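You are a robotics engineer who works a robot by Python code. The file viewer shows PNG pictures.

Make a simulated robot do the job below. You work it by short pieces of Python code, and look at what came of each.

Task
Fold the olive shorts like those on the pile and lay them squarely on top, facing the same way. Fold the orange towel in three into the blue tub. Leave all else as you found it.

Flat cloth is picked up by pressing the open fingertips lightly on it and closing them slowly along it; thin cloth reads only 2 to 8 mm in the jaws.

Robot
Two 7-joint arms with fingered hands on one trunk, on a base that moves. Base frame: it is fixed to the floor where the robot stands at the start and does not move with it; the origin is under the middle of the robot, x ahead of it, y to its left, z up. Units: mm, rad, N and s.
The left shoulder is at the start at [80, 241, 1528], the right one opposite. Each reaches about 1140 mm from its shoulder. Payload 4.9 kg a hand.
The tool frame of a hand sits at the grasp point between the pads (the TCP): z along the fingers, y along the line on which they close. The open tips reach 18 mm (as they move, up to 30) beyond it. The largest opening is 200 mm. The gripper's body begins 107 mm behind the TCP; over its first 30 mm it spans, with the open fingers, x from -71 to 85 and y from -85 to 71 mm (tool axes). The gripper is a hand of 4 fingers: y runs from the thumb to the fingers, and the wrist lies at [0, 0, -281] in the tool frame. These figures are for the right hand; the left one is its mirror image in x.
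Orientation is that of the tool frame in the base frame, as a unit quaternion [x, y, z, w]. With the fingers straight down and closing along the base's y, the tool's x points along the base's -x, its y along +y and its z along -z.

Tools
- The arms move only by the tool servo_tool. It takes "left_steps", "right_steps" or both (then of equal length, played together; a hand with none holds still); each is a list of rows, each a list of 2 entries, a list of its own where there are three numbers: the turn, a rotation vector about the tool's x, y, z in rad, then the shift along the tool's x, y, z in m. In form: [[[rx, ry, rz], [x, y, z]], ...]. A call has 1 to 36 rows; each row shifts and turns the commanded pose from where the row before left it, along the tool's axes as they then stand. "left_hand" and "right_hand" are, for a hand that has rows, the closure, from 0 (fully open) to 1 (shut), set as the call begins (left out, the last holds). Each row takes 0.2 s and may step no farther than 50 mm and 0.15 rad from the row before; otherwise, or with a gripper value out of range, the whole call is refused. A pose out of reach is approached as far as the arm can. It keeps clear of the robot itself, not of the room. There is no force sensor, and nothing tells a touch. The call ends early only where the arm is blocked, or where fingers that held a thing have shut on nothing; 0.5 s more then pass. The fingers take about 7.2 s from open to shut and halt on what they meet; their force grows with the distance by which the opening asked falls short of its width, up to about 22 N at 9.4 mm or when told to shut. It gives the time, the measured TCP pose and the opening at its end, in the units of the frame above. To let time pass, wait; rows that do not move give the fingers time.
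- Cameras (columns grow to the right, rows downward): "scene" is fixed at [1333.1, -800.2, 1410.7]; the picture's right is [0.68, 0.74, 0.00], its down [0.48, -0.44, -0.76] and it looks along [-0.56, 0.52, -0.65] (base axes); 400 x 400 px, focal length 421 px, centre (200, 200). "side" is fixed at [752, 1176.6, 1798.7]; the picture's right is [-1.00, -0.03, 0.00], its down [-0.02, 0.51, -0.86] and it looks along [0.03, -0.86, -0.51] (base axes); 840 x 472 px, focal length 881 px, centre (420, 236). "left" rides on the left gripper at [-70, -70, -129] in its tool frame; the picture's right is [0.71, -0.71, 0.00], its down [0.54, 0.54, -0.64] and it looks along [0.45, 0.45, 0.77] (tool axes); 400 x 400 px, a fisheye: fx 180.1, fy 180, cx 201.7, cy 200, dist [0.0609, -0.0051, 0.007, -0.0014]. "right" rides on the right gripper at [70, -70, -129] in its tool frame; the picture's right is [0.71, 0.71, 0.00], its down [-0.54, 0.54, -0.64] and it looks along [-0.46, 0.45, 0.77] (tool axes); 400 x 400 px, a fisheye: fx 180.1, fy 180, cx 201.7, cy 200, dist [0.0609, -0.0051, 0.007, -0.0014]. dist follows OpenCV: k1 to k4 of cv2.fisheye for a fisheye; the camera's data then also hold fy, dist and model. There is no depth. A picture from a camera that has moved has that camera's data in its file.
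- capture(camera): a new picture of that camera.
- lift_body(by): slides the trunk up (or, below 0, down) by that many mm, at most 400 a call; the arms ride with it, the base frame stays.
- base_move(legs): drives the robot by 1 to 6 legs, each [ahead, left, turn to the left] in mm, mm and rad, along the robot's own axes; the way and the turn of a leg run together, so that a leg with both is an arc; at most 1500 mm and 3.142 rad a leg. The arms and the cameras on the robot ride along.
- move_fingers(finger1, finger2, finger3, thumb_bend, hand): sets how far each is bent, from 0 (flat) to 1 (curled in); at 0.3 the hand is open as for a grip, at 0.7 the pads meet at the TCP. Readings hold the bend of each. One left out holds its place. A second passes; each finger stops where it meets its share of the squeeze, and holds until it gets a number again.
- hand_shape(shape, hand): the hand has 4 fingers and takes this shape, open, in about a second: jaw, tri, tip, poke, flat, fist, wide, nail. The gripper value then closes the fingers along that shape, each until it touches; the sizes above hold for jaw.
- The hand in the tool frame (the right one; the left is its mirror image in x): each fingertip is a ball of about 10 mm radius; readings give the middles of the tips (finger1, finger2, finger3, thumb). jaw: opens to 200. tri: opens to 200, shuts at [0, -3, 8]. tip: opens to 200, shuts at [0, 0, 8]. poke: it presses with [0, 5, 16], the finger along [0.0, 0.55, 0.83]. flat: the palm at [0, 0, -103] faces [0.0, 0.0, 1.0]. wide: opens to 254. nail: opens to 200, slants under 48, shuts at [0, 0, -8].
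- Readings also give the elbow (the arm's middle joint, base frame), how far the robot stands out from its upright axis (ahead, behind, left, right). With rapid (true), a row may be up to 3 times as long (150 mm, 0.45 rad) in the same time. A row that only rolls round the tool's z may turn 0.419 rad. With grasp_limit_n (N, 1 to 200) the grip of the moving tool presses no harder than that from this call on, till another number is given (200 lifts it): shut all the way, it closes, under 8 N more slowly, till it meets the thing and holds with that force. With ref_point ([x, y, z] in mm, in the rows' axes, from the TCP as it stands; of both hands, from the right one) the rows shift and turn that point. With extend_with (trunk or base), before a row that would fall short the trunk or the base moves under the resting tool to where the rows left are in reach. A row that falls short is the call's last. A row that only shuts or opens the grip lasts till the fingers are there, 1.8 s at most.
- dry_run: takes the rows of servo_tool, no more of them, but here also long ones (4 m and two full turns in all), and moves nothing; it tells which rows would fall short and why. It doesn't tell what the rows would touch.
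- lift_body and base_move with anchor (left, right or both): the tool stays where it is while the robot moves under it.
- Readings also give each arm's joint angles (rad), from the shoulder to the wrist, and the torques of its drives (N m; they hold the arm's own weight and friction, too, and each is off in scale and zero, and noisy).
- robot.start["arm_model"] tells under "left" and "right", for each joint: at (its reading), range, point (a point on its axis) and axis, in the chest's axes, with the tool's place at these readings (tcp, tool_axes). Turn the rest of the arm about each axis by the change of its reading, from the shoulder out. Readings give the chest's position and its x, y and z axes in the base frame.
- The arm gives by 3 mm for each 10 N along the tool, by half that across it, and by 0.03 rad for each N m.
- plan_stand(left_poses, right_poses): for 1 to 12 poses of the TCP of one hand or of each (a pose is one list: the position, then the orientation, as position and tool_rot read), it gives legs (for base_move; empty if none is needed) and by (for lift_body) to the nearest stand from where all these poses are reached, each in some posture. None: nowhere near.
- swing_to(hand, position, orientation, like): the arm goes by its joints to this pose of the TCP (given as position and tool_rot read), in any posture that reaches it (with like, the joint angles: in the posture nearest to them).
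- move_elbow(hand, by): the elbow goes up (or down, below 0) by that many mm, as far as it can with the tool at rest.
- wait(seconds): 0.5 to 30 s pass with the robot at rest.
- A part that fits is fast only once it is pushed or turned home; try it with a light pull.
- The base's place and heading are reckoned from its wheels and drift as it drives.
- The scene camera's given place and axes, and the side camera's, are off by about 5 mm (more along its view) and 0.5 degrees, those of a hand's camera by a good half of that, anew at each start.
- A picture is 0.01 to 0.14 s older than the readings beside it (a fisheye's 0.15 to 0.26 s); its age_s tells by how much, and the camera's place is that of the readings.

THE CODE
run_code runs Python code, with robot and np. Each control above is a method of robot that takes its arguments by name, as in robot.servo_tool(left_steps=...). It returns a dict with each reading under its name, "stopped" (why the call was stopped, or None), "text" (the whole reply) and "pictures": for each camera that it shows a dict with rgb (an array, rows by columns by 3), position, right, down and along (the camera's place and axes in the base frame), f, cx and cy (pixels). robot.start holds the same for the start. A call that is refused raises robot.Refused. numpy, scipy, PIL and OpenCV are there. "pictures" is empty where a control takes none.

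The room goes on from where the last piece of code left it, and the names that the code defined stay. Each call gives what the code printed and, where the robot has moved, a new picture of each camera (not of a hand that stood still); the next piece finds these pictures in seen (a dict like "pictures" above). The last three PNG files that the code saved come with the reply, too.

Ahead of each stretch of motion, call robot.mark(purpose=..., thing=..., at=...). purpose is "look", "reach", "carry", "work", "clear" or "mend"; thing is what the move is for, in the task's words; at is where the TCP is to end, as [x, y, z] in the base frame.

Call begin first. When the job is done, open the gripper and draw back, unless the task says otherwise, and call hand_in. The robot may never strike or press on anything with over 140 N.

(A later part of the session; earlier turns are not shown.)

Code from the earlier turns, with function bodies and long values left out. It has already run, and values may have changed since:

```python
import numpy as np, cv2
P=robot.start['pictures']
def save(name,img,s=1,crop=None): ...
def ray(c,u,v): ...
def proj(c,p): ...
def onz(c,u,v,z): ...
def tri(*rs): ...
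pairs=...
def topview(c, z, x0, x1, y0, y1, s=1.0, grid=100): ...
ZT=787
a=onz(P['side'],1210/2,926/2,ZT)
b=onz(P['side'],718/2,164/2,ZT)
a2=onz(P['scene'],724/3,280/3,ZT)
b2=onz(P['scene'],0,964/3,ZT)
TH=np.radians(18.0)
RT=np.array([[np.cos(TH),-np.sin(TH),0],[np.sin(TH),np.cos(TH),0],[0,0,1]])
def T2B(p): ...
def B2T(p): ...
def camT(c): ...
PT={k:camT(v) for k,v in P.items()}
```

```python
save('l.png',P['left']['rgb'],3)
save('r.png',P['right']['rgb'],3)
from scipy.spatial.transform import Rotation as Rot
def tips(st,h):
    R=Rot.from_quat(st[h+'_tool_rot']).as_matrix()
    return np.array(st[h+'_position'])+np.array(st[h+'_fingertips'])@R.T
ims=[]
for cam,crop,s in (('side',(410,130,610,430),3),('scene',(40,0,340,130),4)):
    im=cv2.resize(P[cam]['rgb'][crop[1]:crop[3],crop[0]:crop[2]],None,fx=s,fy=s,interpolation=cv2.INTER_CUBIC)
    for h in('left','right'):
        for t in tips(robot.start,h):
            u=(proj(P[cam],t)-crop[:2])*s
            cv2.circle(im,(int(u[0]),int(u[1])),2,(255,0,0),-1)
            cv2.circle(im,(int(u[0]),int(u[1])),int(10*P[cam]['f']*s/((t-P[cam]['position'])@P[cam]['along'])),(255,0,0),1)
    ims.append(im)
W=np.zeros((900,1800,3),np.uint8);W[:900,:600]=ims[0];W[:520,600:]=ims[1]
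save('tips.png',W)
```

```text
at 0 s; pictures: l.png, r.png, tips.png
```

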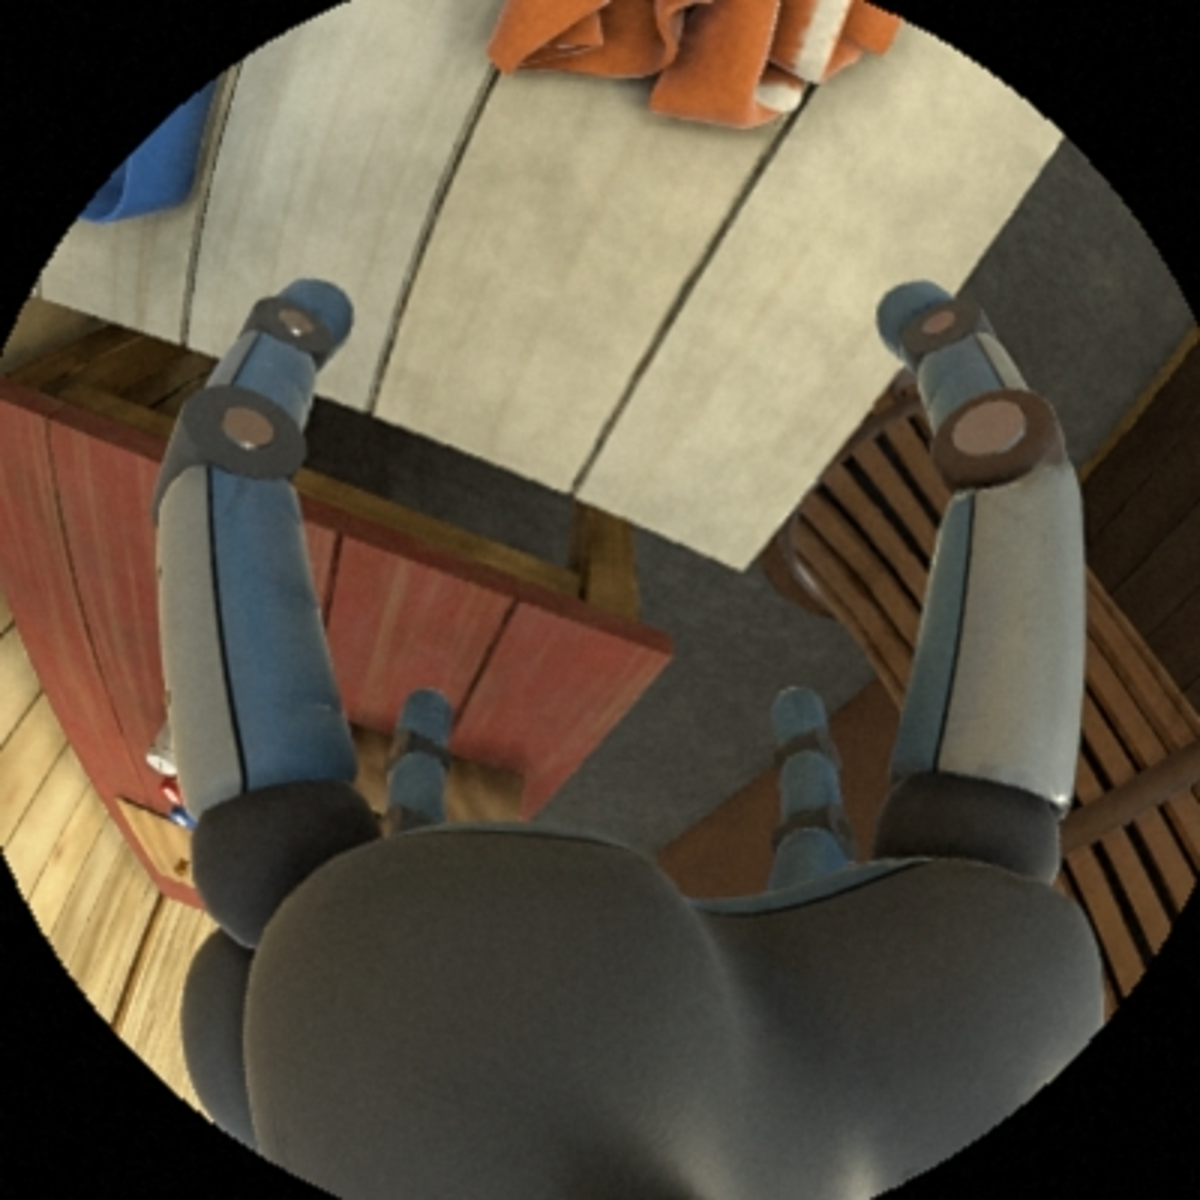

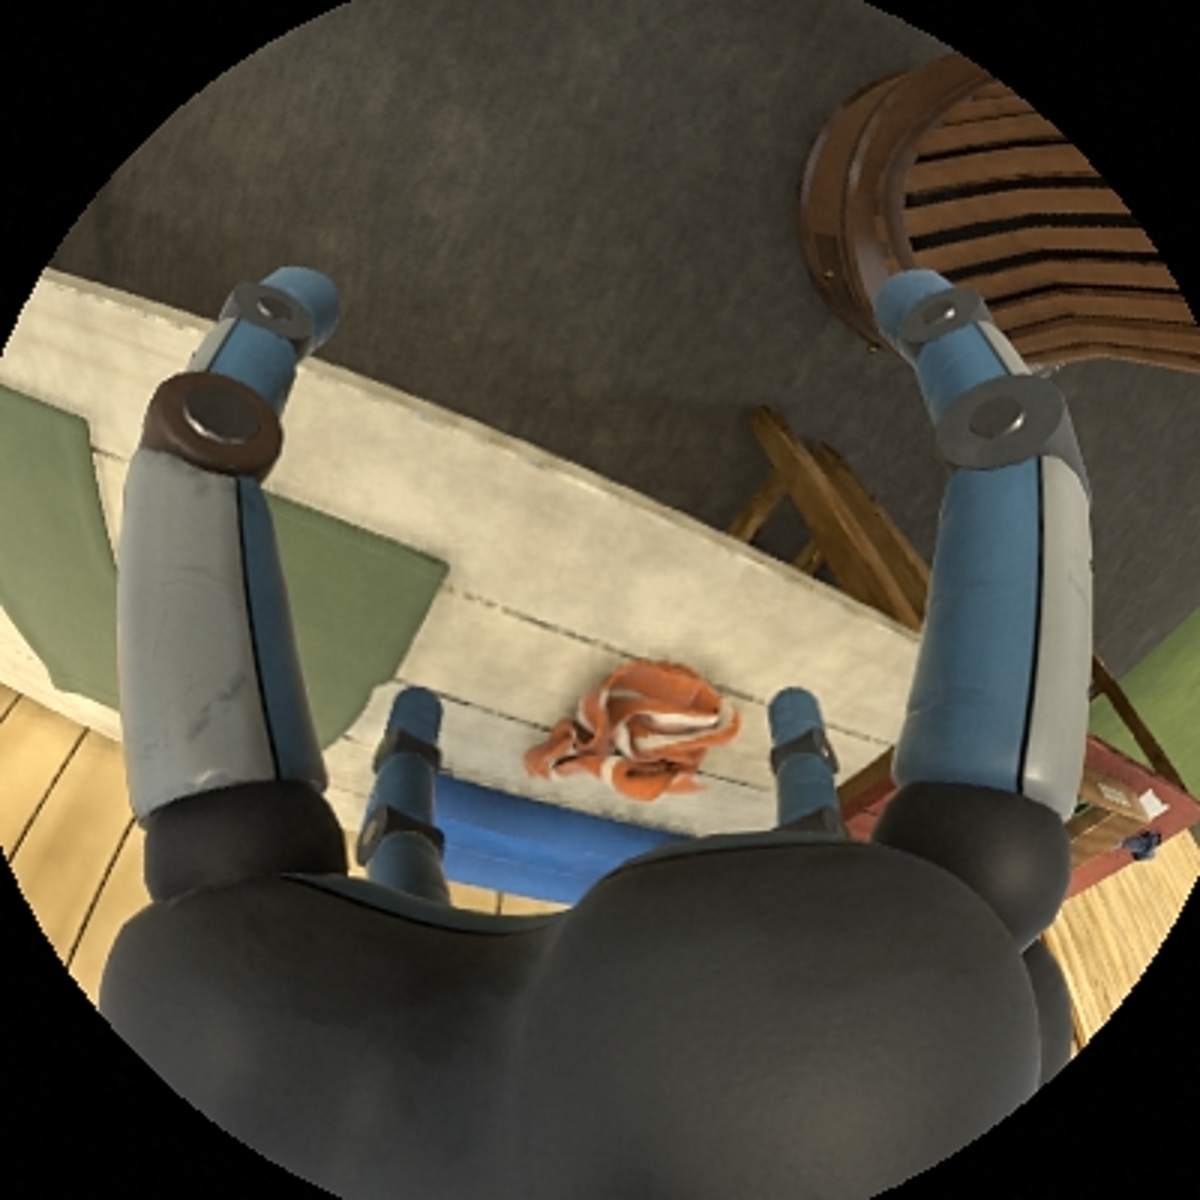

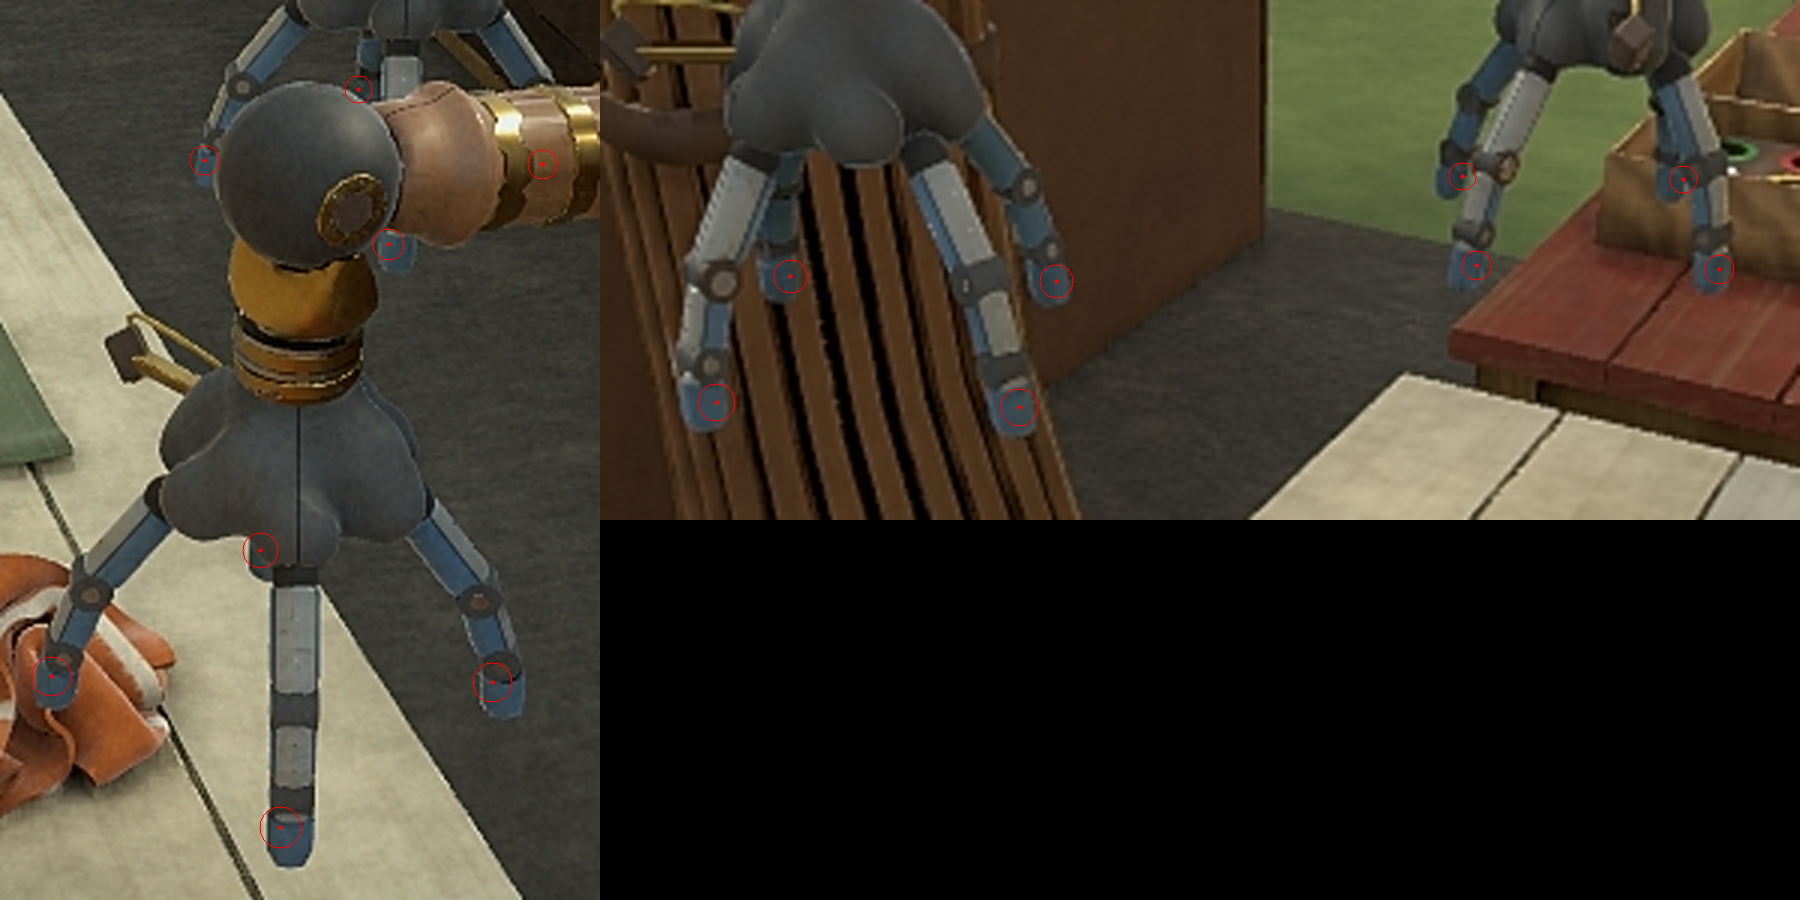

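```python
from scipy.optimize import least_squares
def corr(c,x):
    d=dict(c); R=Rot.from_rotvec(x[3:6]).as_matrix()
    A=np.stack([c['right'],c['down'],c['along']],1)
    A2=A@R
    d['position']=c['position']+A@x[:3]; d['right'],d['down'],d['along']=A2.T
    return d
alltips=np.vstack([tips(robot.start,'left'),tips(robot.start,'right')])
tipobs=[]
for cam,o,s,L in (('side',(410,130),3,[(54,693),(290,846),(502,698),(397,255)]),('scene',(40,0),4,[(706,408),(1013,412),(1049,286),(782,281),(1452,182),(1466,273),(1712,276),(1671,185)])):
    for q in L:
        uv=np.array(q)/s+o
        i=np.argmin(np.linalg.norm(proj(P[cam],alltips)-uv,axis=1)); tipobs.append((cam,uv,alltips[i]))
# on-table points: cam, px, gap index (u) or None, v=0 flag
S={'left':3,'right':3,'scene':3,'side':2}
line=[('left',(744,571),0,1),('left',(574,494),1,1),('left',(370,413),2,1),('left',(184,346),3,1),('left',(1060,140),0,0),('left',(815,85),1,0),('left',(498,70),2,0),('left',(237,65),3,0),
('scene',(724,280),0,1),('scene',(843,309),1,1),('scene',(977,342),2,1),('scene',(0,964),0,0),('scene',(588,606),1,0),('scene',(280,963),1,0),('scene',(752,683),2,0),('scene',(510,1050),2,0),('scene',(930,795),3,0),('scene',(1136,958),4,0),
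('side',(1210,926),0,1),('side',(718,164),0,0),('side',(1028,942),1,0),('side',(636,174),1,0),('side',(841,942),2,0),('side',(545,182),2,0),('side',(454,191),3,0),('side',(360,201),4,0),('side',(703,586),2,0),
('right',(455,592),1,0),('right',(600,645),1,0),('right',(93,450),1,0),('right',(400,680),2,0),('right',(550,728),2,0),('right',(885,743),1,0)]
fre=[{'side':(867,563),'scene':(546,594),'right':(449,566)},{'side':(781,408),'scene':(233,948),'right':(87,421)},{'side':(802,438),'scene':(310,862)},{'side':(632,446),'scene':(553,1048)},{'side':(647,712),'scene':(959,577)}]
names=['side','scene','left','right']
def unpack(x): return {n:corr(P[n],x[6*i:6*i+6]*np.array([1,1,1,.001,.001,.001])) for i,n in enumerate(names)},x[24:]
def res(x):
    C,(x0,y0,th,z,w)=unpack(x); r=[]
    for i,n in enumerate(names):
        k=1 if i<2 else .55
        r+=list(x[6*i:6*i+6]/np.array([3,3,6,6,6,6])/k)
    for cam,uv,p in tipobs: r+=list((proj(C[cam],p)-uv)/0.8)
    eu=np.array([np.cos(th),np.sin(th),0]);ev=np.array([-np.sin(th),np.cos(th),0]);o=np.array([x0,y0,z])
    for cam,q,g,e in line:
        uv=np.array(q)/S[cam]; p=onz(C[cam],*uv,z)-o
        p2=o+eu*g*w+ev*(0 if e else p@ev)
        r+=list((proj(C[cam],p2)-uv)/0.6)
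    for f in fre:
        p,_=tri(*[ray(C[c],*(np.array(q)/S[c])) for c,q in f.items()])
        for c,q in f.items(): r+=list((proj(C[c],p)-np.array(q)/S[c])/0.8)
    return np.array(r)
x=np.r_[np.zeros(24),490,159,TH,790,140]
sol=least_squares(res,x,loss='soft_l1')
C0,tp=unpack(sol.x)
print(sol.x[:24].reshape(4,6)); print(tp,np.degrees(tp[2]),np.sqrt(np.mean(sol.fun**2)))
cov=np.linalg.inv(sol.jac.T@sol.jac); print(np.sqrt(np.diag(cov))[24:])
for f in fre: 
    p,e=tri(*[ray(C0[c],*(np.array(q)/S[c])) for c,q in f.items()]);print(B2T(p),e)
CORR={n:sol.x[6*i:6*i+6]*np.array([1,1,1,.001,.001,.001]) for i,n in enumerate(names)}
```

```text
[[ 0.7 -1.1 11.6  3.2 -2.9 -6.3]
 [-0.6 -1.4  2.   4.4  4.5  6.5]
 [-2.  -0.4 -1.1 -0.1  0.5  3. ]
 [ 0.1  0.4  0.9 -2.1  0.6  3.4]]
[497.8 156.2   0.3 798.6 139.6] 18.112944466027145 26.906047549158735
[1.4 1.8 0.  1.4 0.6]
[ 632.6 -557.3  805.7] [1.5, 1.5, 0.1]
[ 634.5 -906.9  802.5] [1.0, 0.6, 0.9]
[ 629.9 -835.4  799. ] [1.3, 1.3]
[ 821.3 -870.1  798.9] [1.0, 1.0]
[ 894.  -382.1  801.3] [0.5, 0.5]
at 0 s; pictures: none, as the robot has not moved
```

```python
r=sol.fun[24:]; n=len(tipobs)
print(r[:2*n].reshape(-1,2))
for l,e in zip(line,r[2*n:2*n+2*len(line)].reshape(-1,2)): print(l,e)
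```

```text
[[   0.7   -0.8]
 [  -1.8   -0.1]
 [  -0.5    0.6]
 [   0.3    0.7]
 [  50.   -42. ]
 [  30.1  -42.4]
 [  18.9   -3. ]
 [  26.3   -2.3]
 [-107.    29.5]
 [-111.4    1.1]
 [-188.3    0.1]
 [-175.5   28.6]]
('left', (744, 571), 0, 1) [0.3 0.3]
('left', (574, 494), 1, 1) [-1.4  0.4]
('left', (370, 413), 2, 1) [ 0.1 -0. ]
('left', (184, 346), 3, 1) [ 0.5 -0.6]
('left', (1060, 140), 0, 0) [0.9 1. ]
('left', (815, 85), 1, 0) [-1.7 -1.3]
('left', (498, 70), 2, 0) [-0.7 -0.3]
('left', (237, 65), 3, 0) [1.  0.2]
('scene', (724, 280), 0, 1) [-1.1  0.3]
('scene', (843, 309), 1, 1) [1.1 0.4]
('scene', (977, 342), 2, 1) [ 0.5 -0.5]
('scene', (0, 964), 0, 0) [-0.4 -0.2]
('scene', (588, 606), 1, 0) [0.9 0.4]
('scene', (280, 963), 1, 0) [1.2 0.7]
('scene', (752, 683), 2, 0) [-0.1  0. ]
('scene', (510, 1050), 2, 0) [-0.3 -0.1]
('scene', (930, 795), 3, 0) [-0.8 -0.2]
('scene', (1136, 958), 4, 0) [0.1 0.1]
('side', (1210, 926), 0, 1) [-0.5  0.2]
('side', (718, 164), 0, 0) [ 2.2 -0.3]
('side', (1028, 942), 1, 0) [ 2.  -0.5]
('side', (636, 174), 1, 0) [-1.1  0. ]
('side', (841, 942), 2, 0) [ 0.6 -0.2]
('side', (545, 182), 2, 0) [ 0.  -0.1]
('side', (454, 191), 3, 0) [-0.3 -0. ]
('side', (360, 201), 4, 0) [-0.1 -0. ]
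('side', (703, 586), 2, 0) [-0.2 -0. ]
('right', (455, 592), 1, 0) [ 0.1 -0.2]
('right', (600, 645), 1, 0) [-0. -0.]
('right', (93, 450), 1, 0) [-0.  -0.8]
('right', (400, 680), 2, 0) [ 0.  -0.1]
('right', (550, 728), 2, 0) [-0.3  0.3]
('right', (885, 743), 1, 0) [-0.4  0.3]
at 0 s; pictures: none, as the robot has not moved
```

```python
tipobs=tipobs[:4]
for q in [(706,408),(1013,412),(1049,286),(782,281),(1452,182),(1466,273),(1712,276),(1671,185)]:
    uv=(np.array(q)-[600,0])/4+(40,0)
    i=np.argmin(np.linalg.norm(proj(P['scene'],alltips)-uv,axis=1)); tipobs.append(('scene',uv,alltips[i]))
sol=least_squares(res,x,loss='soft_l1')
C0,tp=unpack(sol.x)
print(sol.x[:24].reshape(4,6)); print(tp,np.degrees(tp[2]),np.sqrt(np.mean(sol.fun**2)))
cov=np.linalg.inv(sol.jac.T@sol.jac); print(np.sqrt(np.diag(cov))[24:])
CORR={n:sol.x[6*i:6*i+6]*np.array([1,1,1,.001,.001,.001]) for i,n in enumerate(names)}
TH=tp[2]; RT=np.array([[np.cos(TH),-np.sin(TH),0],[np.sin(TH),np.cos(TH),0],[0,0,1]]); ZT=tp[3]
print('corner',B2T([tp[0],tp[1],ZT]))
for f in fre: 
    p,e=tri(*[ray(C0[c],*(np.array(q)/S[c])) for c,q in f.items()]);print(B2T(p),e)
def CT(name,c): return camT(corr(c,CORR[name]))
PT={k:CT(k,v) for k,v in P.items()}
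for nm,a,b in (('waistL',(383,570),(1192,986)),('kinkL',(690,580),(752,686)),('bandL',(425,568),(1118,958))):
    print(nm,tri(ray(PT['side'],a[0]/2,a[1]/2),ray(PT['scene'],b[0]/3,b[1]/3)))
# average several side pictures to cut the grain
def avg(cam,n=6):
    L=[robot.capture(camera=cam)['pictures'][cam] for _ in range(n)]
    c=dict(L[-1]); c['rgb']=np.mean([l['rgb'].astype(float) for l in L],0).round().astype(np.uint8); return c
sd=avg('side'); sc=avg('scene')
g=(255*(sd['rgb']/255.)**0.7).astype(np.uint8)
save('pile.png',g,10,(225,88,365,168))
save('top_side.png',topview(CT('side',sd),ZT+4,450,1350,-1850,100,0.9))
save('waist.png',sc['rgb'],8,(250,250,400,400))
```

```text
[[ 1.5 -2.1  9.6  2.4 -3.9 -6.9]
 [-2.7 -0.2  0.7  3.1  6.8  2.8]
 [-2.  -1.2 -0.6  0.4  0.8  2.1]
 [-0.1  0.1  0.8 -1.3  0.2  2.8]]
[497.9 155.7   0.3 797.2 139.7] 18.19474810363903 0.6316273760760922
[1.3 1.6 0.  1.2 0.5]
corner [521.6  -7.6 797.2]
[ 631.4 -560.6  804.1] [1.3, 1.4, 0.6]
[ 632.6 -911.3  800.8] [0.8, 0.6, 0.9]
[ 628.1 -839.6  797.2] [1.5, 1.5]
[ 819.7 -874.7  797.4] [0.9, 0.9]
[ 893.6 -385.7  800.3] [0.5, 0.5]
waistL (array([1109. , -678.4,  805.5]), [0.9, 0.9])
kinkL (array([ 809.2, -579. ,  805.1]), [3.9, 3.9])
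bandL (array([1069. , -676.6,  801.8]), [2.1, 2.1])
at 0 s; pictures: pile.png, top_side.png, waist.png
```

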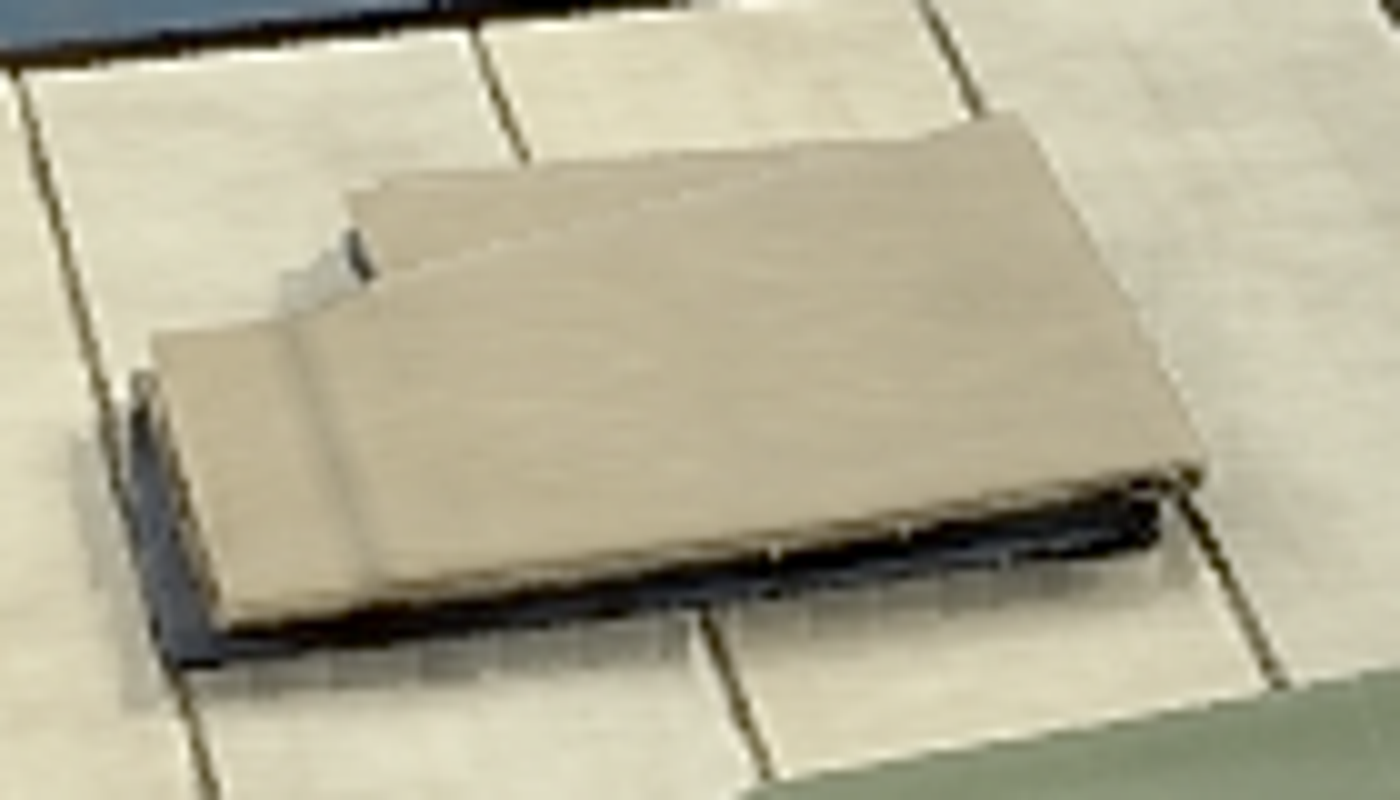

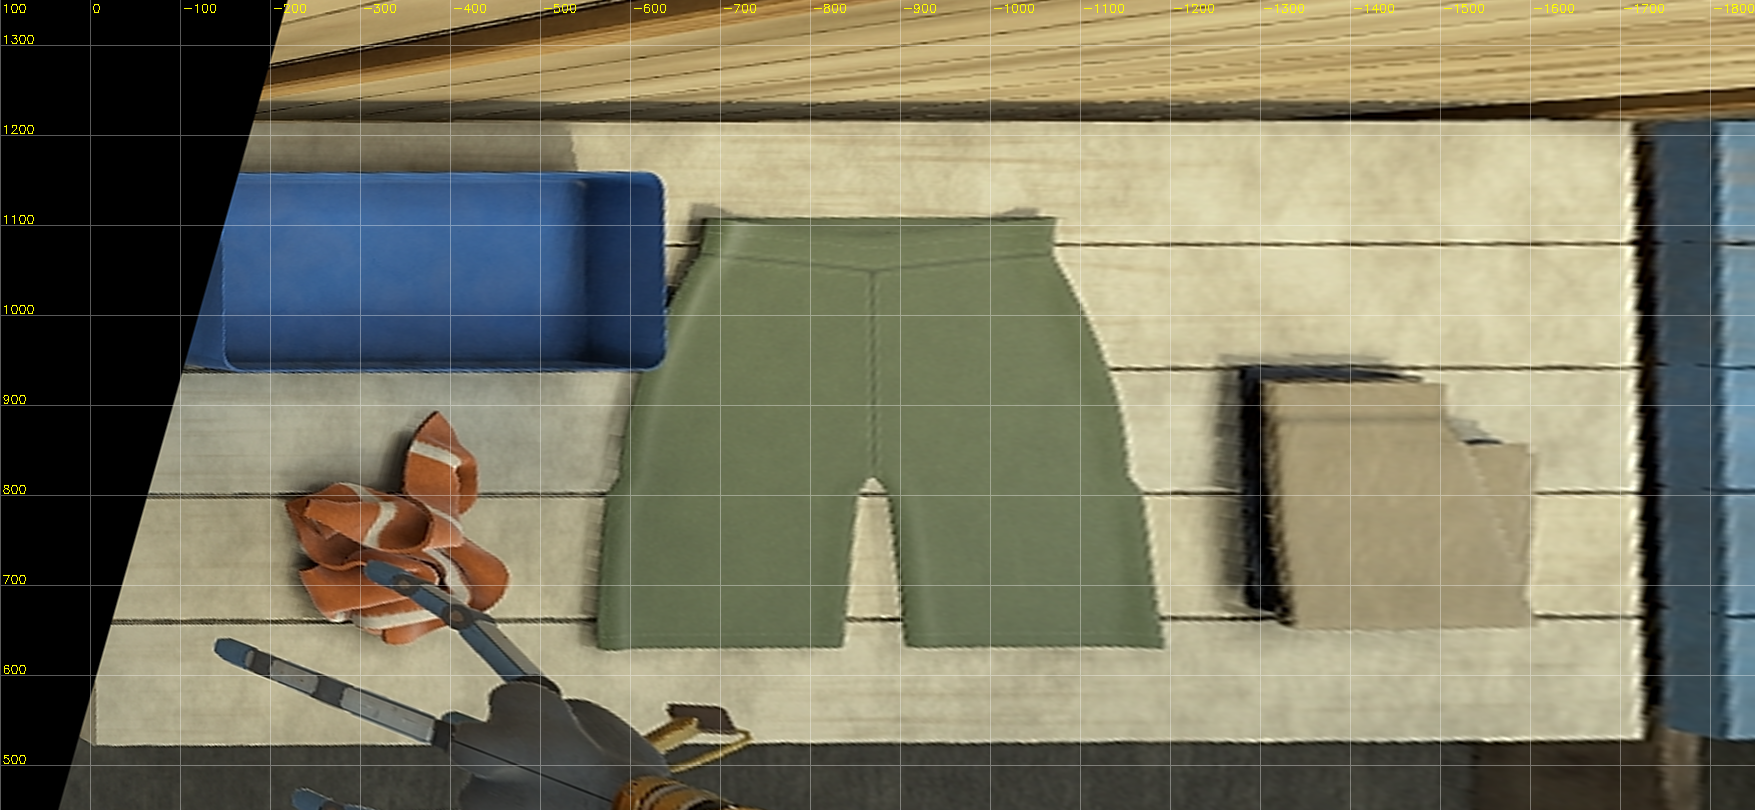

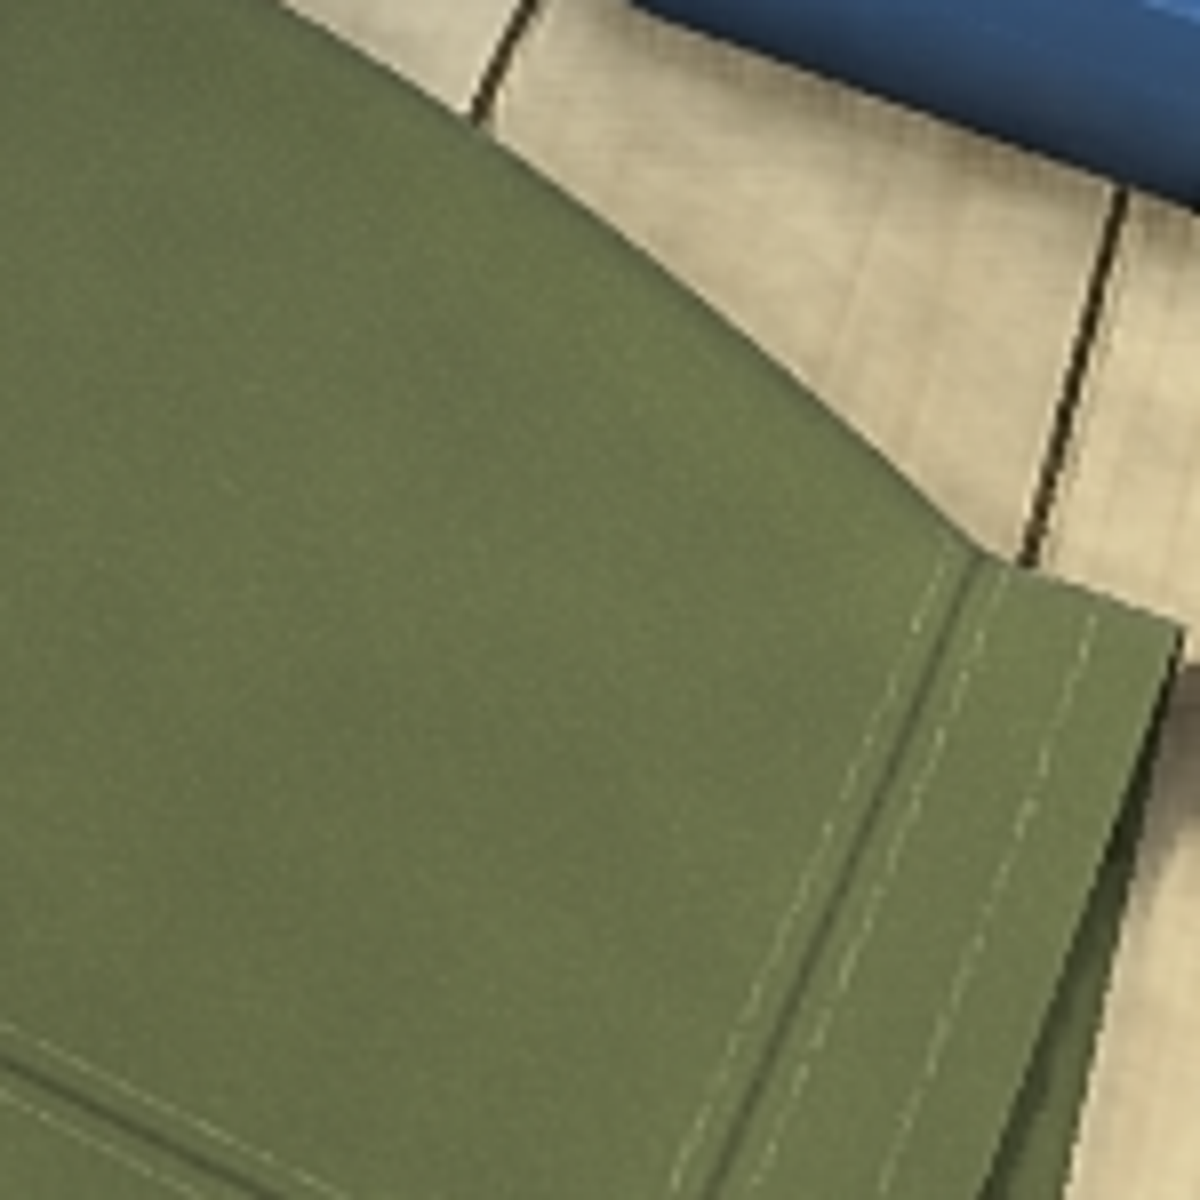

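```python
c=corr(sc,CORR['scene'])
im=cv2.resize(sc['rgb'][0:260,0:260],None,fx=4,fy=4,interpolation=cv2.INTER_CUBIC); im=(255*(im/255.)**0.7).astype(np.uint8)
an=np.linspace(0,2*np.pi,100)
for z,r,col in((790,150,(255,0,0)),(790,200,(255,255,0)),(200,300,(0,255,255)),(500,200,(0,255,0))):
    uv=proj(c,np.stack([r*np.cos(an),r*np.sin(an),np.full_like(an,z)],1))*4
    cv2.polylines(im,[uv.astype(np.int32)],True,col,1)
save('girth.png',im)
AM=robot.start['arm_model']
def fk(h,q):
    m=AM[h]; R=np.eye(3); t=np.zeros(3); pts=[]; ax=[]
    for i in range(7):
        p=R@np.array(m['point'][i])+t; a=R@np.array(m['axis'][i]); a/=np.linalg.norm(a)
        pts.append(p); ax.append(a)
        Ri=Rot.from_rotvec(a*(q[i]-m['at'][i])).as_matrix()
        R=Ri@R; t=Ri@(t-p)+p
    return R@np.array(m['tcp'])+t, R@np.array(m['tool_axes']).T, np.array(pts), np.array(ax)
for h in('left','right'):
    p,R,pts,ax=fk(h,AM[h]['at']); print(h,np.linalg.norm(pts[3]-pts[1]),np.linalg.norm(pts[5]-pts[3]))
    for q4 in (0.035,0.3,0.6,1.0):
        q=list(AM[h]['at']); q[3]=q4; pts=fk(h,q)[2]; print(q4,np.linalg.norm(pts[5]-pts[1]))
    p,R,pts,ax=fk(h,np.zeros(7)); print(p,R,pts,ax,sep='\n')
```

```text
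left 449.18853502733117 414.867906688382
0.035 861.3911045672272
0.3 862.8048787528718
0.6 846.1902894281467
1.0 794.6542217986595
[   78.3   241.8 -1140.9]
[[-0.  1.  0.]
 [ 1.  0. -0.]
 [-0.  0. -1.]]
[[  73.3  244.9  110.2]
 [  73.7  244.6   -0.1]
 [  74.2  244.3 -134.4]
 [ 116.9  243.5 -447.2]
 [  76.1  243.1 -579.5]
 [  77.2  242.5 -860.2]
 [  77.5  242.3 -930.2]]
[[-0.  0.  1.]
 [-0. -1.  0.]
 [-0.  0.  1.]
 [-0. -1.  0.]
 [-0.  0.  1.]
 [-0. -1.  0.]
 [-0.  0.  1.]]
right 449.1280107051887 414.9018438136905
0.035 861.3593477312438
0.3 862.7818993369043
0.6 846.1775648409381
1.0 794.6552892116896
[   78.3  -240.1 -1139.7]
[[-0.  1.  0.]
 [ 1.  0. -0.]
 [-0.  0. -1.]]
[[  73.3 -237.   111.3]
 [  73.7 -237.3    1. ]
 [  74.2 -237.6 -133.2]
 [ 116.9 -238.4 -446. ]
 [  76.  -238.8 -578.3]
 [  77.1 -239.5 -859. ]
 [  77.4 -239.6 -929. ]]
[[ 0. -0. -1.]
 [ 0. -1.  0.]
 [ 0. -0. -1.]
 [ 0. -1.  0.]
 [ 0. -0. -1.]
 [ 0. -1.  0.]
 [ 0. -0. -1.]]
at 0 s; pictures: girth.png
```

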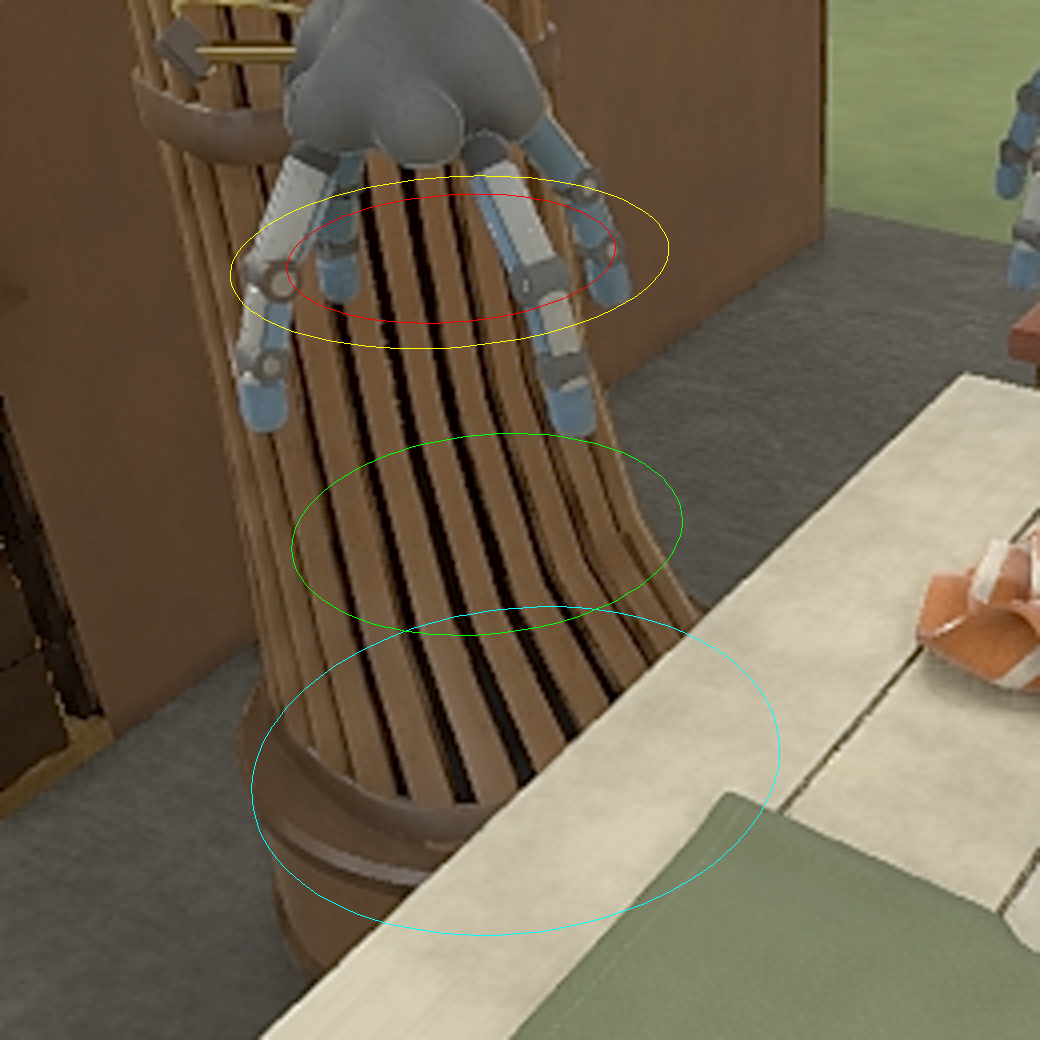

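```python
ST=dict(robot.start)
DR=np.zeros(3)  # drift: true T = Rz(DR[2]) (told T - pivot) + pivot + DR[:2]
PIV=np.array([700.,-900.,0])
def Rz(a): return Rot.from_rotvec([0,0,a]).as_matrix()
def toT(p,R=None):
    q=Rz(DR[2])@(B2T(p)-PIV)+PIV+[DR[0],DR[1],0]
    return q if R is None else (q,Rz(DR[2])@RT.T@R)
def toB(p,R=None):
    q=T2B(Rz(-DR[2])@(np.asarray(p,float)-PIV-[DR[0],DR[1],0])+PIV)
    return q if R is None else (q,RT@Rz(-DR[2])@R)
DOWN=np.array([[-1,0,0],[0,1,0],[0,0,-1.]])
def ori(yaw=0,lu=0,lv=0):
    # yaw about up (deg); lu: wrist leans toward +u; lv: wrist leans toward +v
    return Rot.from_rotvec(np.radians([-lv,lu,0])).as_matrix()@Rz(np.radians(yaw))@DOWN
def measB(h): return np.array(ST[h+'_position']),Rot.from_quat(ST[h+'_tool_rot']).as_matrix()
def meas(h): return toT(*measB(h))
CMD={h:measB(h) for h in('left','right')}
def sync(*hs):
    for h in hs or('left','right'): CMD[h]=measB(h)
def cmd(h): return toT(*CMD[h])
def tipsT(h): return np.array([toT(p) for p in tips(ST,h)])
def upd(r):
    ST.update({k:v for k,v in r.items() if k!='pictures'})
    if r.get('stopped'): print('STOPPED:',r['stopped'])
    return r
def baseT():
    x,y,a=ST['robot x, y, heading']; p=toT(np.array([x,y,0.])); return np.array([p[0],p[1],a-TH+DR[2]])
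def show(*hs):
    for h in hs or('left','right'):
        p,R=meas(h); pc,Rc=cmd(h)
        print(h,'T',p,'err',p-pc,'rot err %.3f'%np.linalg.norm(Rot.from_matrix(Rc.T@R).as_rotvec()),'open',ST[h+'_grip_width'],'q',ST[h+'_joint angles'],'elbow',toT(np.array(ST[h+'_elbow'])))
        print('   tips(tool)',ST[h+'_fingertips'][1],ST[h+'_fingertips'][3],'tipsT',tipsT(h)[1],tipsT(h)[3],'tq',ST[h+'_joint torques'])
    b=baseT(); print('t',ST['time_s'],'base',b[:2],'%.2f deg'%np.degrees(b[2]),'chest z',ST['chest position'][2])
def mkrows(h,poses):
    p,R=CMD[h]; rows=[]
    for q,Q in poses:
        q,Q=toB(q,Q)
        rows.append([Rot.from_matrix(R.T@Q).as_rotvec().tolist(),(R.T@(q-p)/1000).tolist()]); p,R=q,Q
    return rows,(p,R)
from scipy.spatial.transform import Slerp
from scipy.interpolate import PchipInterpolator
def path(h,wps,n,ease=True):
    # smooth path from the commanded pose through waypoints [(p,R)], n rows
    W=[cmd(h)]+[(np.asarray(p,float),R) for p,R in wps]
    d=[0]
    for (p,R),(q,Q) in zip(W,W[1:]): d.append(d[-1]+max(np.linalg.norm(q-p),330*np.linalg.norm(Rot.from_matrix(R.T@Q).as_rotvec()),1e-3))
    d=np.array(d)/d[-1]; t=np.arange(1,n+1)/n
    if ease: t=0.5*t+0.5*(1-np.cos(np.pi*t))/2
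    t=np.clip(t,0,1)
    Pp=PchipInterpolator(d,np.array([w[0] for w in W]))(t); Rr=Slerp(d,Rot.from_matrix(np.array([w[1] for w in W])))(t).as_matrix()
    return list(zip(Pp,Rr))
def servo(L=None,R=None,lh=None,rh=None,dry=False,**kw):
    a={};new={}
    for h,ps,c in(('left',L,lh),('right',R,rh)):
        if ps is not None:
            a[h+'_steps'],new[h]=mkrows(h,ps)
            if c is not None and not dry: a[h+'_hand']=float(c)
    if dry:
        r=robot.dry_run(**a); print(r['text']); return r
    r=upd(robot.servo_tool(**a,**kw)); CMD.update(new)
    if r.get('stopped'): print(r['text']); sync(*new)
    return r
def mark(purpose,thing,p): robot.mark(purpose=purpose,thing=thing,at=[float(v) for v in toB(p)])
def leg_to(u,v,hd):
    b=baseT(); th=np.radians(hd)-b[2]
    d=(Rz(-b[2])@np.array([u-b[0],v-b[1],0]))
    k=1 if abs(th)<1e-6 else (th/2)/np.sin(th/2)
    d=Rz(-th/2)@d*k
    return [float(d[0]),float(d[1]),float(th)]
def ik(h,p,R,base,zc,q0,w=0.02):
    Rb=Rz(np.radians(base[2])); pc=Rb.T@(np.asarray(p,float)-[base[0],base[1],zc])-[6,0,0]; Rc=Rb.T@R
    rg=np.array(AM[h]['range'])
    def f(q):
        a,A,_,_=fk(h,q); return np.r_[(a-pc)/10,Rot.from_matrix(Rc.T@A).as_rotvec()*30,(q-q0)*w]
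    s=least_squares(f,np.clip(q0,rg[:,0]+.06,rg[:,1]-.06),bounds=(rg[:,0]+.05,rg[:,1]-.05))
    pts=fk(h,s.x)[2]
    return s.x,np.linalg.norm(s.fun[:6]),Rb@(pts[3]+[6,0,0])+[base[0],base[1],zc]
def pose7(p,R):
    q,Q=toB(p,R); return list(map(float,q))+list(map(float,Rot.from_matrix(Q).as_quat()))
np.set_printoptions(precision=2)
qo=np.array([0.9,1.1,-1.6,1.7,1.1,-1.3,-0.7])
for base,h,p,R in(((260,-760,5),'right',(1040,-665,815),ori()),((260,-760,5),'left',(680,-580,815),ori()),((260,-760,5),'left',(680,-580,815),ori(180)),((260,-1060,5),'right',(1040,-1080,830),ori(0,0,-35)),((260,-1060,5),'left',(680,-1160,830),ori(0,0,-35)),((260,-1060,5),'left',(680,-1160,830),ori(180,0,-35))):
    for q7 in(-0.7,2.4):
        qo[6]=q7; print(h,p,*ik(h,p,R,base,1440,qo))
print(onz(PT['right'],765/3,410/3,0),onz(PT['right'],825/3,445/3,0))
print(robot.plan_stand(left_poses=[pose7((680,-580,815),ori())],right_poses=[pose7((1040,-665,815),ori())])['text'])
print(leg_to(260,-760,5))
```

```text
right (1040, -665, 815) [ 0.05  1.09 -1.52  0.77  1.19 -1.26 -0.72] 6.262419942510309e-05 [ 755.61 -932.58 1236.03]
right (1040, -665, 815) [ 0.05  1.14 -1.65  0.77  1.32 -1.21 -0.7 ] 0.00014777859303206534 [ 763.18 -931.93 1251.53]
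left (680, -580, 815) [ 1.63  0.37 -2.17  2.09  0.32 -1.86  2.16] 6.437552569574774e-05 [ 333.8  -366.2  1014.44]
left (680, -580, 815) [ 1.01  0.97 -2.15  2.09  0.77 -1.46  2.79] 2.0630991057034074e-05 [ 511.53 -207.93 1168.86]
left (680, -580, 815) [ 1.01  0.98 -2.15  2.09  0.78 -1.46 -0.35] 2.0120889081424307e-05 [ 514.79 -207.17 1172.07]
left (680, -580, 815) [ 1.82 -1.1  -0.65  2.22 -0.33 -1.37  2.95] 14.669877086698579 [ 468.66 -864.54 1209.65]
right (1040, -1080, 830) [ 0.61  0.87 -1.39  1.08  1.45 -1.11 -1.2 ] 3.939477565217321e-05 [  682.61 -1426.46  1160.15]
right (1040, -1080, 830) [ 0.61  0.9  -1.44  1.08  1.49 -1.08 -1.2 ] 0.00012163285067448737 [  687.27 -1430.98  1167.88]
left (680, -1160, 830) [ 1.47 -0.56 -2.12  1.31 -1.   -1.96  2.06] 8.220836144422016e-05 [  352.32 -1066.81  1073.35]
left (680, -1160, 830) [-0.33  0.86 -1.5   1.17  0.85 -1.96  2.95] 4.493220300042082 [ 638.99 -931.89 1150.5 ]
left (680, -1160, 830) [-0.3   0.98 -1.71  1.31  1.06 -1.92  0.07] 2.798511778108205e-05 [ 669.78 -925.85 1185.96]
left (680, -1160, 830) [ 1.38 -1.1  -1.27  1.31  1.37  1.38  1.96] 4.675408810920251e-05 [  318.66 -1205.29  1227.6 ]
[547.52 -55.54   0.  ] [542.81 124.21   0.  ]
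legs: [[525.0, -225.0, 0.0]]
by: -100.0
[348.9489322414526, -727.4372550732703, 0.402824723579212]
at 0 s; pictures: scene, side
```

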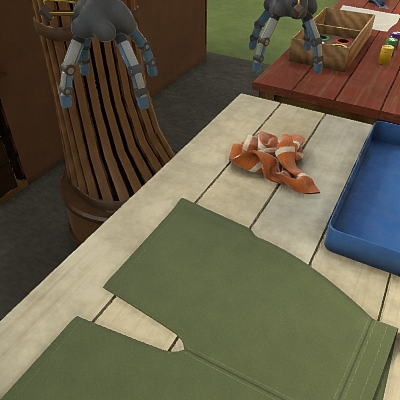

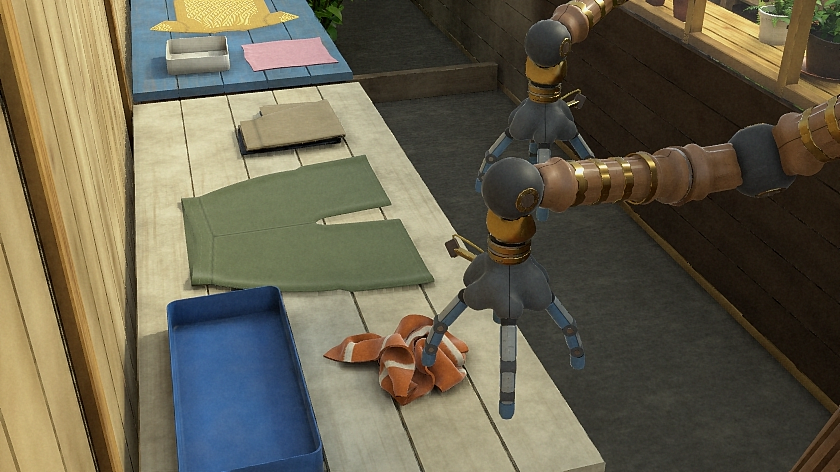

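```python
mark('reach','olive shorts',(1040,-665,900))
upd(robot.hand_shape(shape='tip',hand='left')); upd(robot.hand_shape(shape='tip',hand='right'))
print(ST['left_fingertips'],ST['left_bend'])
r=upd(robot.base_move(legs=[leg_to(255,-760,5)])); sync(); show(); print(r['text'])
```

```text
[[-146.6, 0.2, -12.6], [-0.5, 110.3, 8.0], [145.3, -0.1, -13.1], [0.4, -110.5, 8.5]] [0.0, 0.3, 0.0, 0.3]
left T [ 904.38 -570.51  980.8 ] err [0. 0. 0.] rot err 0.000 open 199.6 q [-1.056, 0.831, 1.436, 1.646, -0.831, -1.717, 1.091] elbow [ 531.28 -756.73 1230.  ]
   tips(tool) [-0.5, 110.3, 8.0] [0.4, -110.5, 8.5] tipsT [ 897.52 -460.39  973.27] [ 911.32 -680.76  971.82] tq [0.64, 27.07, -10.91, 8.53, 0.02, -0.21, 0.17]
right T [  849.11 -1063.72  1019.4 ] err [0. 0. 0.] rot err 0.000 open 199.6 q [1.168, 1.386, -1.958, 1.95, 1.243, -1.29, -0.712] elbow [  578.34 -1353.35  1431.  ]
   tips(tool) [-0.6, 108.9, 8.4] [-0.7, -109.9, 8.1] tipsT [ 841.76 -955.05 1011.26] [  857.8  -1173.26  1011.04] tq [0.53, 25.87, 8.08, 7.7, -0.2, 0.12, 0.03]
t 7.0 base [ 250.74 -748.1 ] 3.69 deg chest z 1528.0
time_s: 7.0
left_position: [1037.3, -259.6, 980.8]
left_tool_rot: [-0.191, 0.982, 0.002, -0.001]
left_grip_width: 199.6
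left_shape: tip
left_bend: [0.0, 0.3, 0.0, 0.3]
left_fingertips: [[-146.6, 0.2, -12.6], [-0.5, 110.3, 8.0], [145.3, -0.1, -13.1], [0.4, -110.5, 8.5]]
left_joint angles: [-1.056, 0.831, 1.436, 1.646, -0.831, -1.717, 1.091]
left_joint torques: [0.64, 27.07, -10.91, 8.53, 0.02, -0.21, 0.17]
left_elbow: [741.0, -553.0, 1230.0]
right_position: [1138.8, -745.4, 1019.4]
right_tool_rot: [-0.194, 0.981, 0.001, -0.001]
right_grip_width: 199.6
right_shape: tip
right_bend: [0.0, 0.3, 0.0, 0.3]
right_fingertips: [[145.9, 0.5, -13.5], [-0.6, 108.9, 8.4], [-146.4, 0.2, -12.5], [-0.7, -109.9, 8.1]]
right_joint angles: [1.168, 1.386, -1.958, 1.95, 1.243, -1.29, -0.712]
right_joint torques: [0.53, 25.87, 8.08, 7.7, -0.2, 0.12, 0.03]
right_elbow: [972.0, -1105.1, 1431.0]
trunk travel left (down, up): [-546.0, 294.0]
robot x, y, heading: [471.8, -632.4, 0.382]
stands out: [820.0, 300.0, 350.0, 710.0]
chest position: [478.2, -632.0, 1528.0]
chest axes: [[0.9268, 0.3754, -0.0043], [-0.3754, 0.9268, 0.0028], [0.0051, -0.001, 1.0]]
at 7 s; pictures: scene, right, left, side
```

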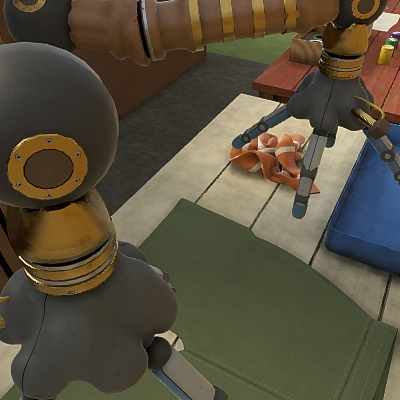

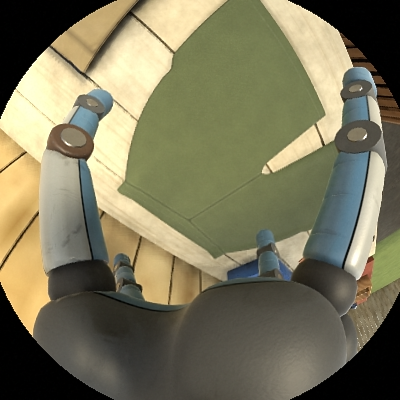

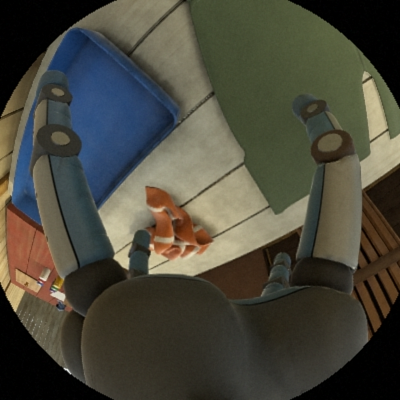

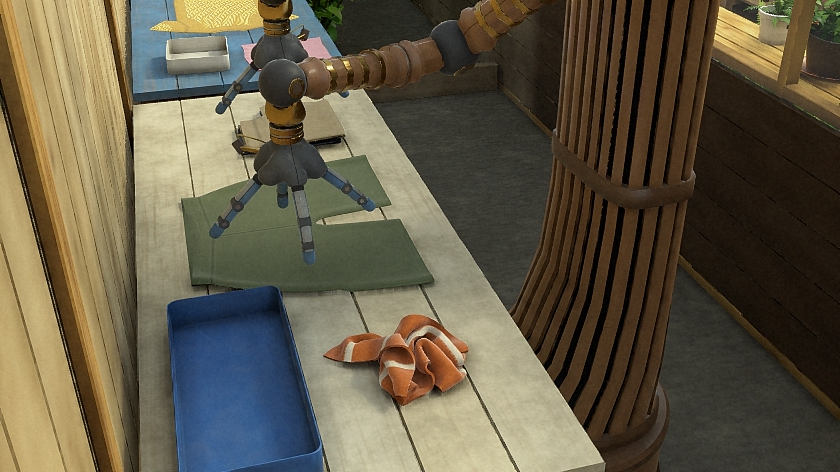

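```python
def CT(name,c):
    d=corr(c,CORR[name])
    if name in('side','scene'): return camT(d)
    A=np.stack([d['right'],d['down'],d['along']],1); p,A=toT(d['position'],A)
    d['position']=p; d['right'],d['down'],d['along']=A.T; return d
def mk(im,pts,x1,y1,s,col=(255,0,0)):
    for p in pts: cv2.circle(im,(int(round((y1-p[1])*s)),int(round((x1-p[0])*s))),3,col,1)
    return im
SH=[(631,-560),(632,-911),(629,-839),(820,-874),(1109,-678),(809,-579),(1069,-677),(632,-1190),(1109,-1072)]
V1={k:dict(v) for k,v in seen.items()}
save('a.png',mk(topview(CT('left',seen['left']),ZT+3,480,1260,-1000,0,1.2),SH,1260,0,1.2))
save('b.png',mk(topview(CT('right',seen['right']),ZT+3,480,1260,-1650,-550,1.2),SH,1260,-550,1.2))
```

```text
at 7 s; pictures: a.png, b.png
```

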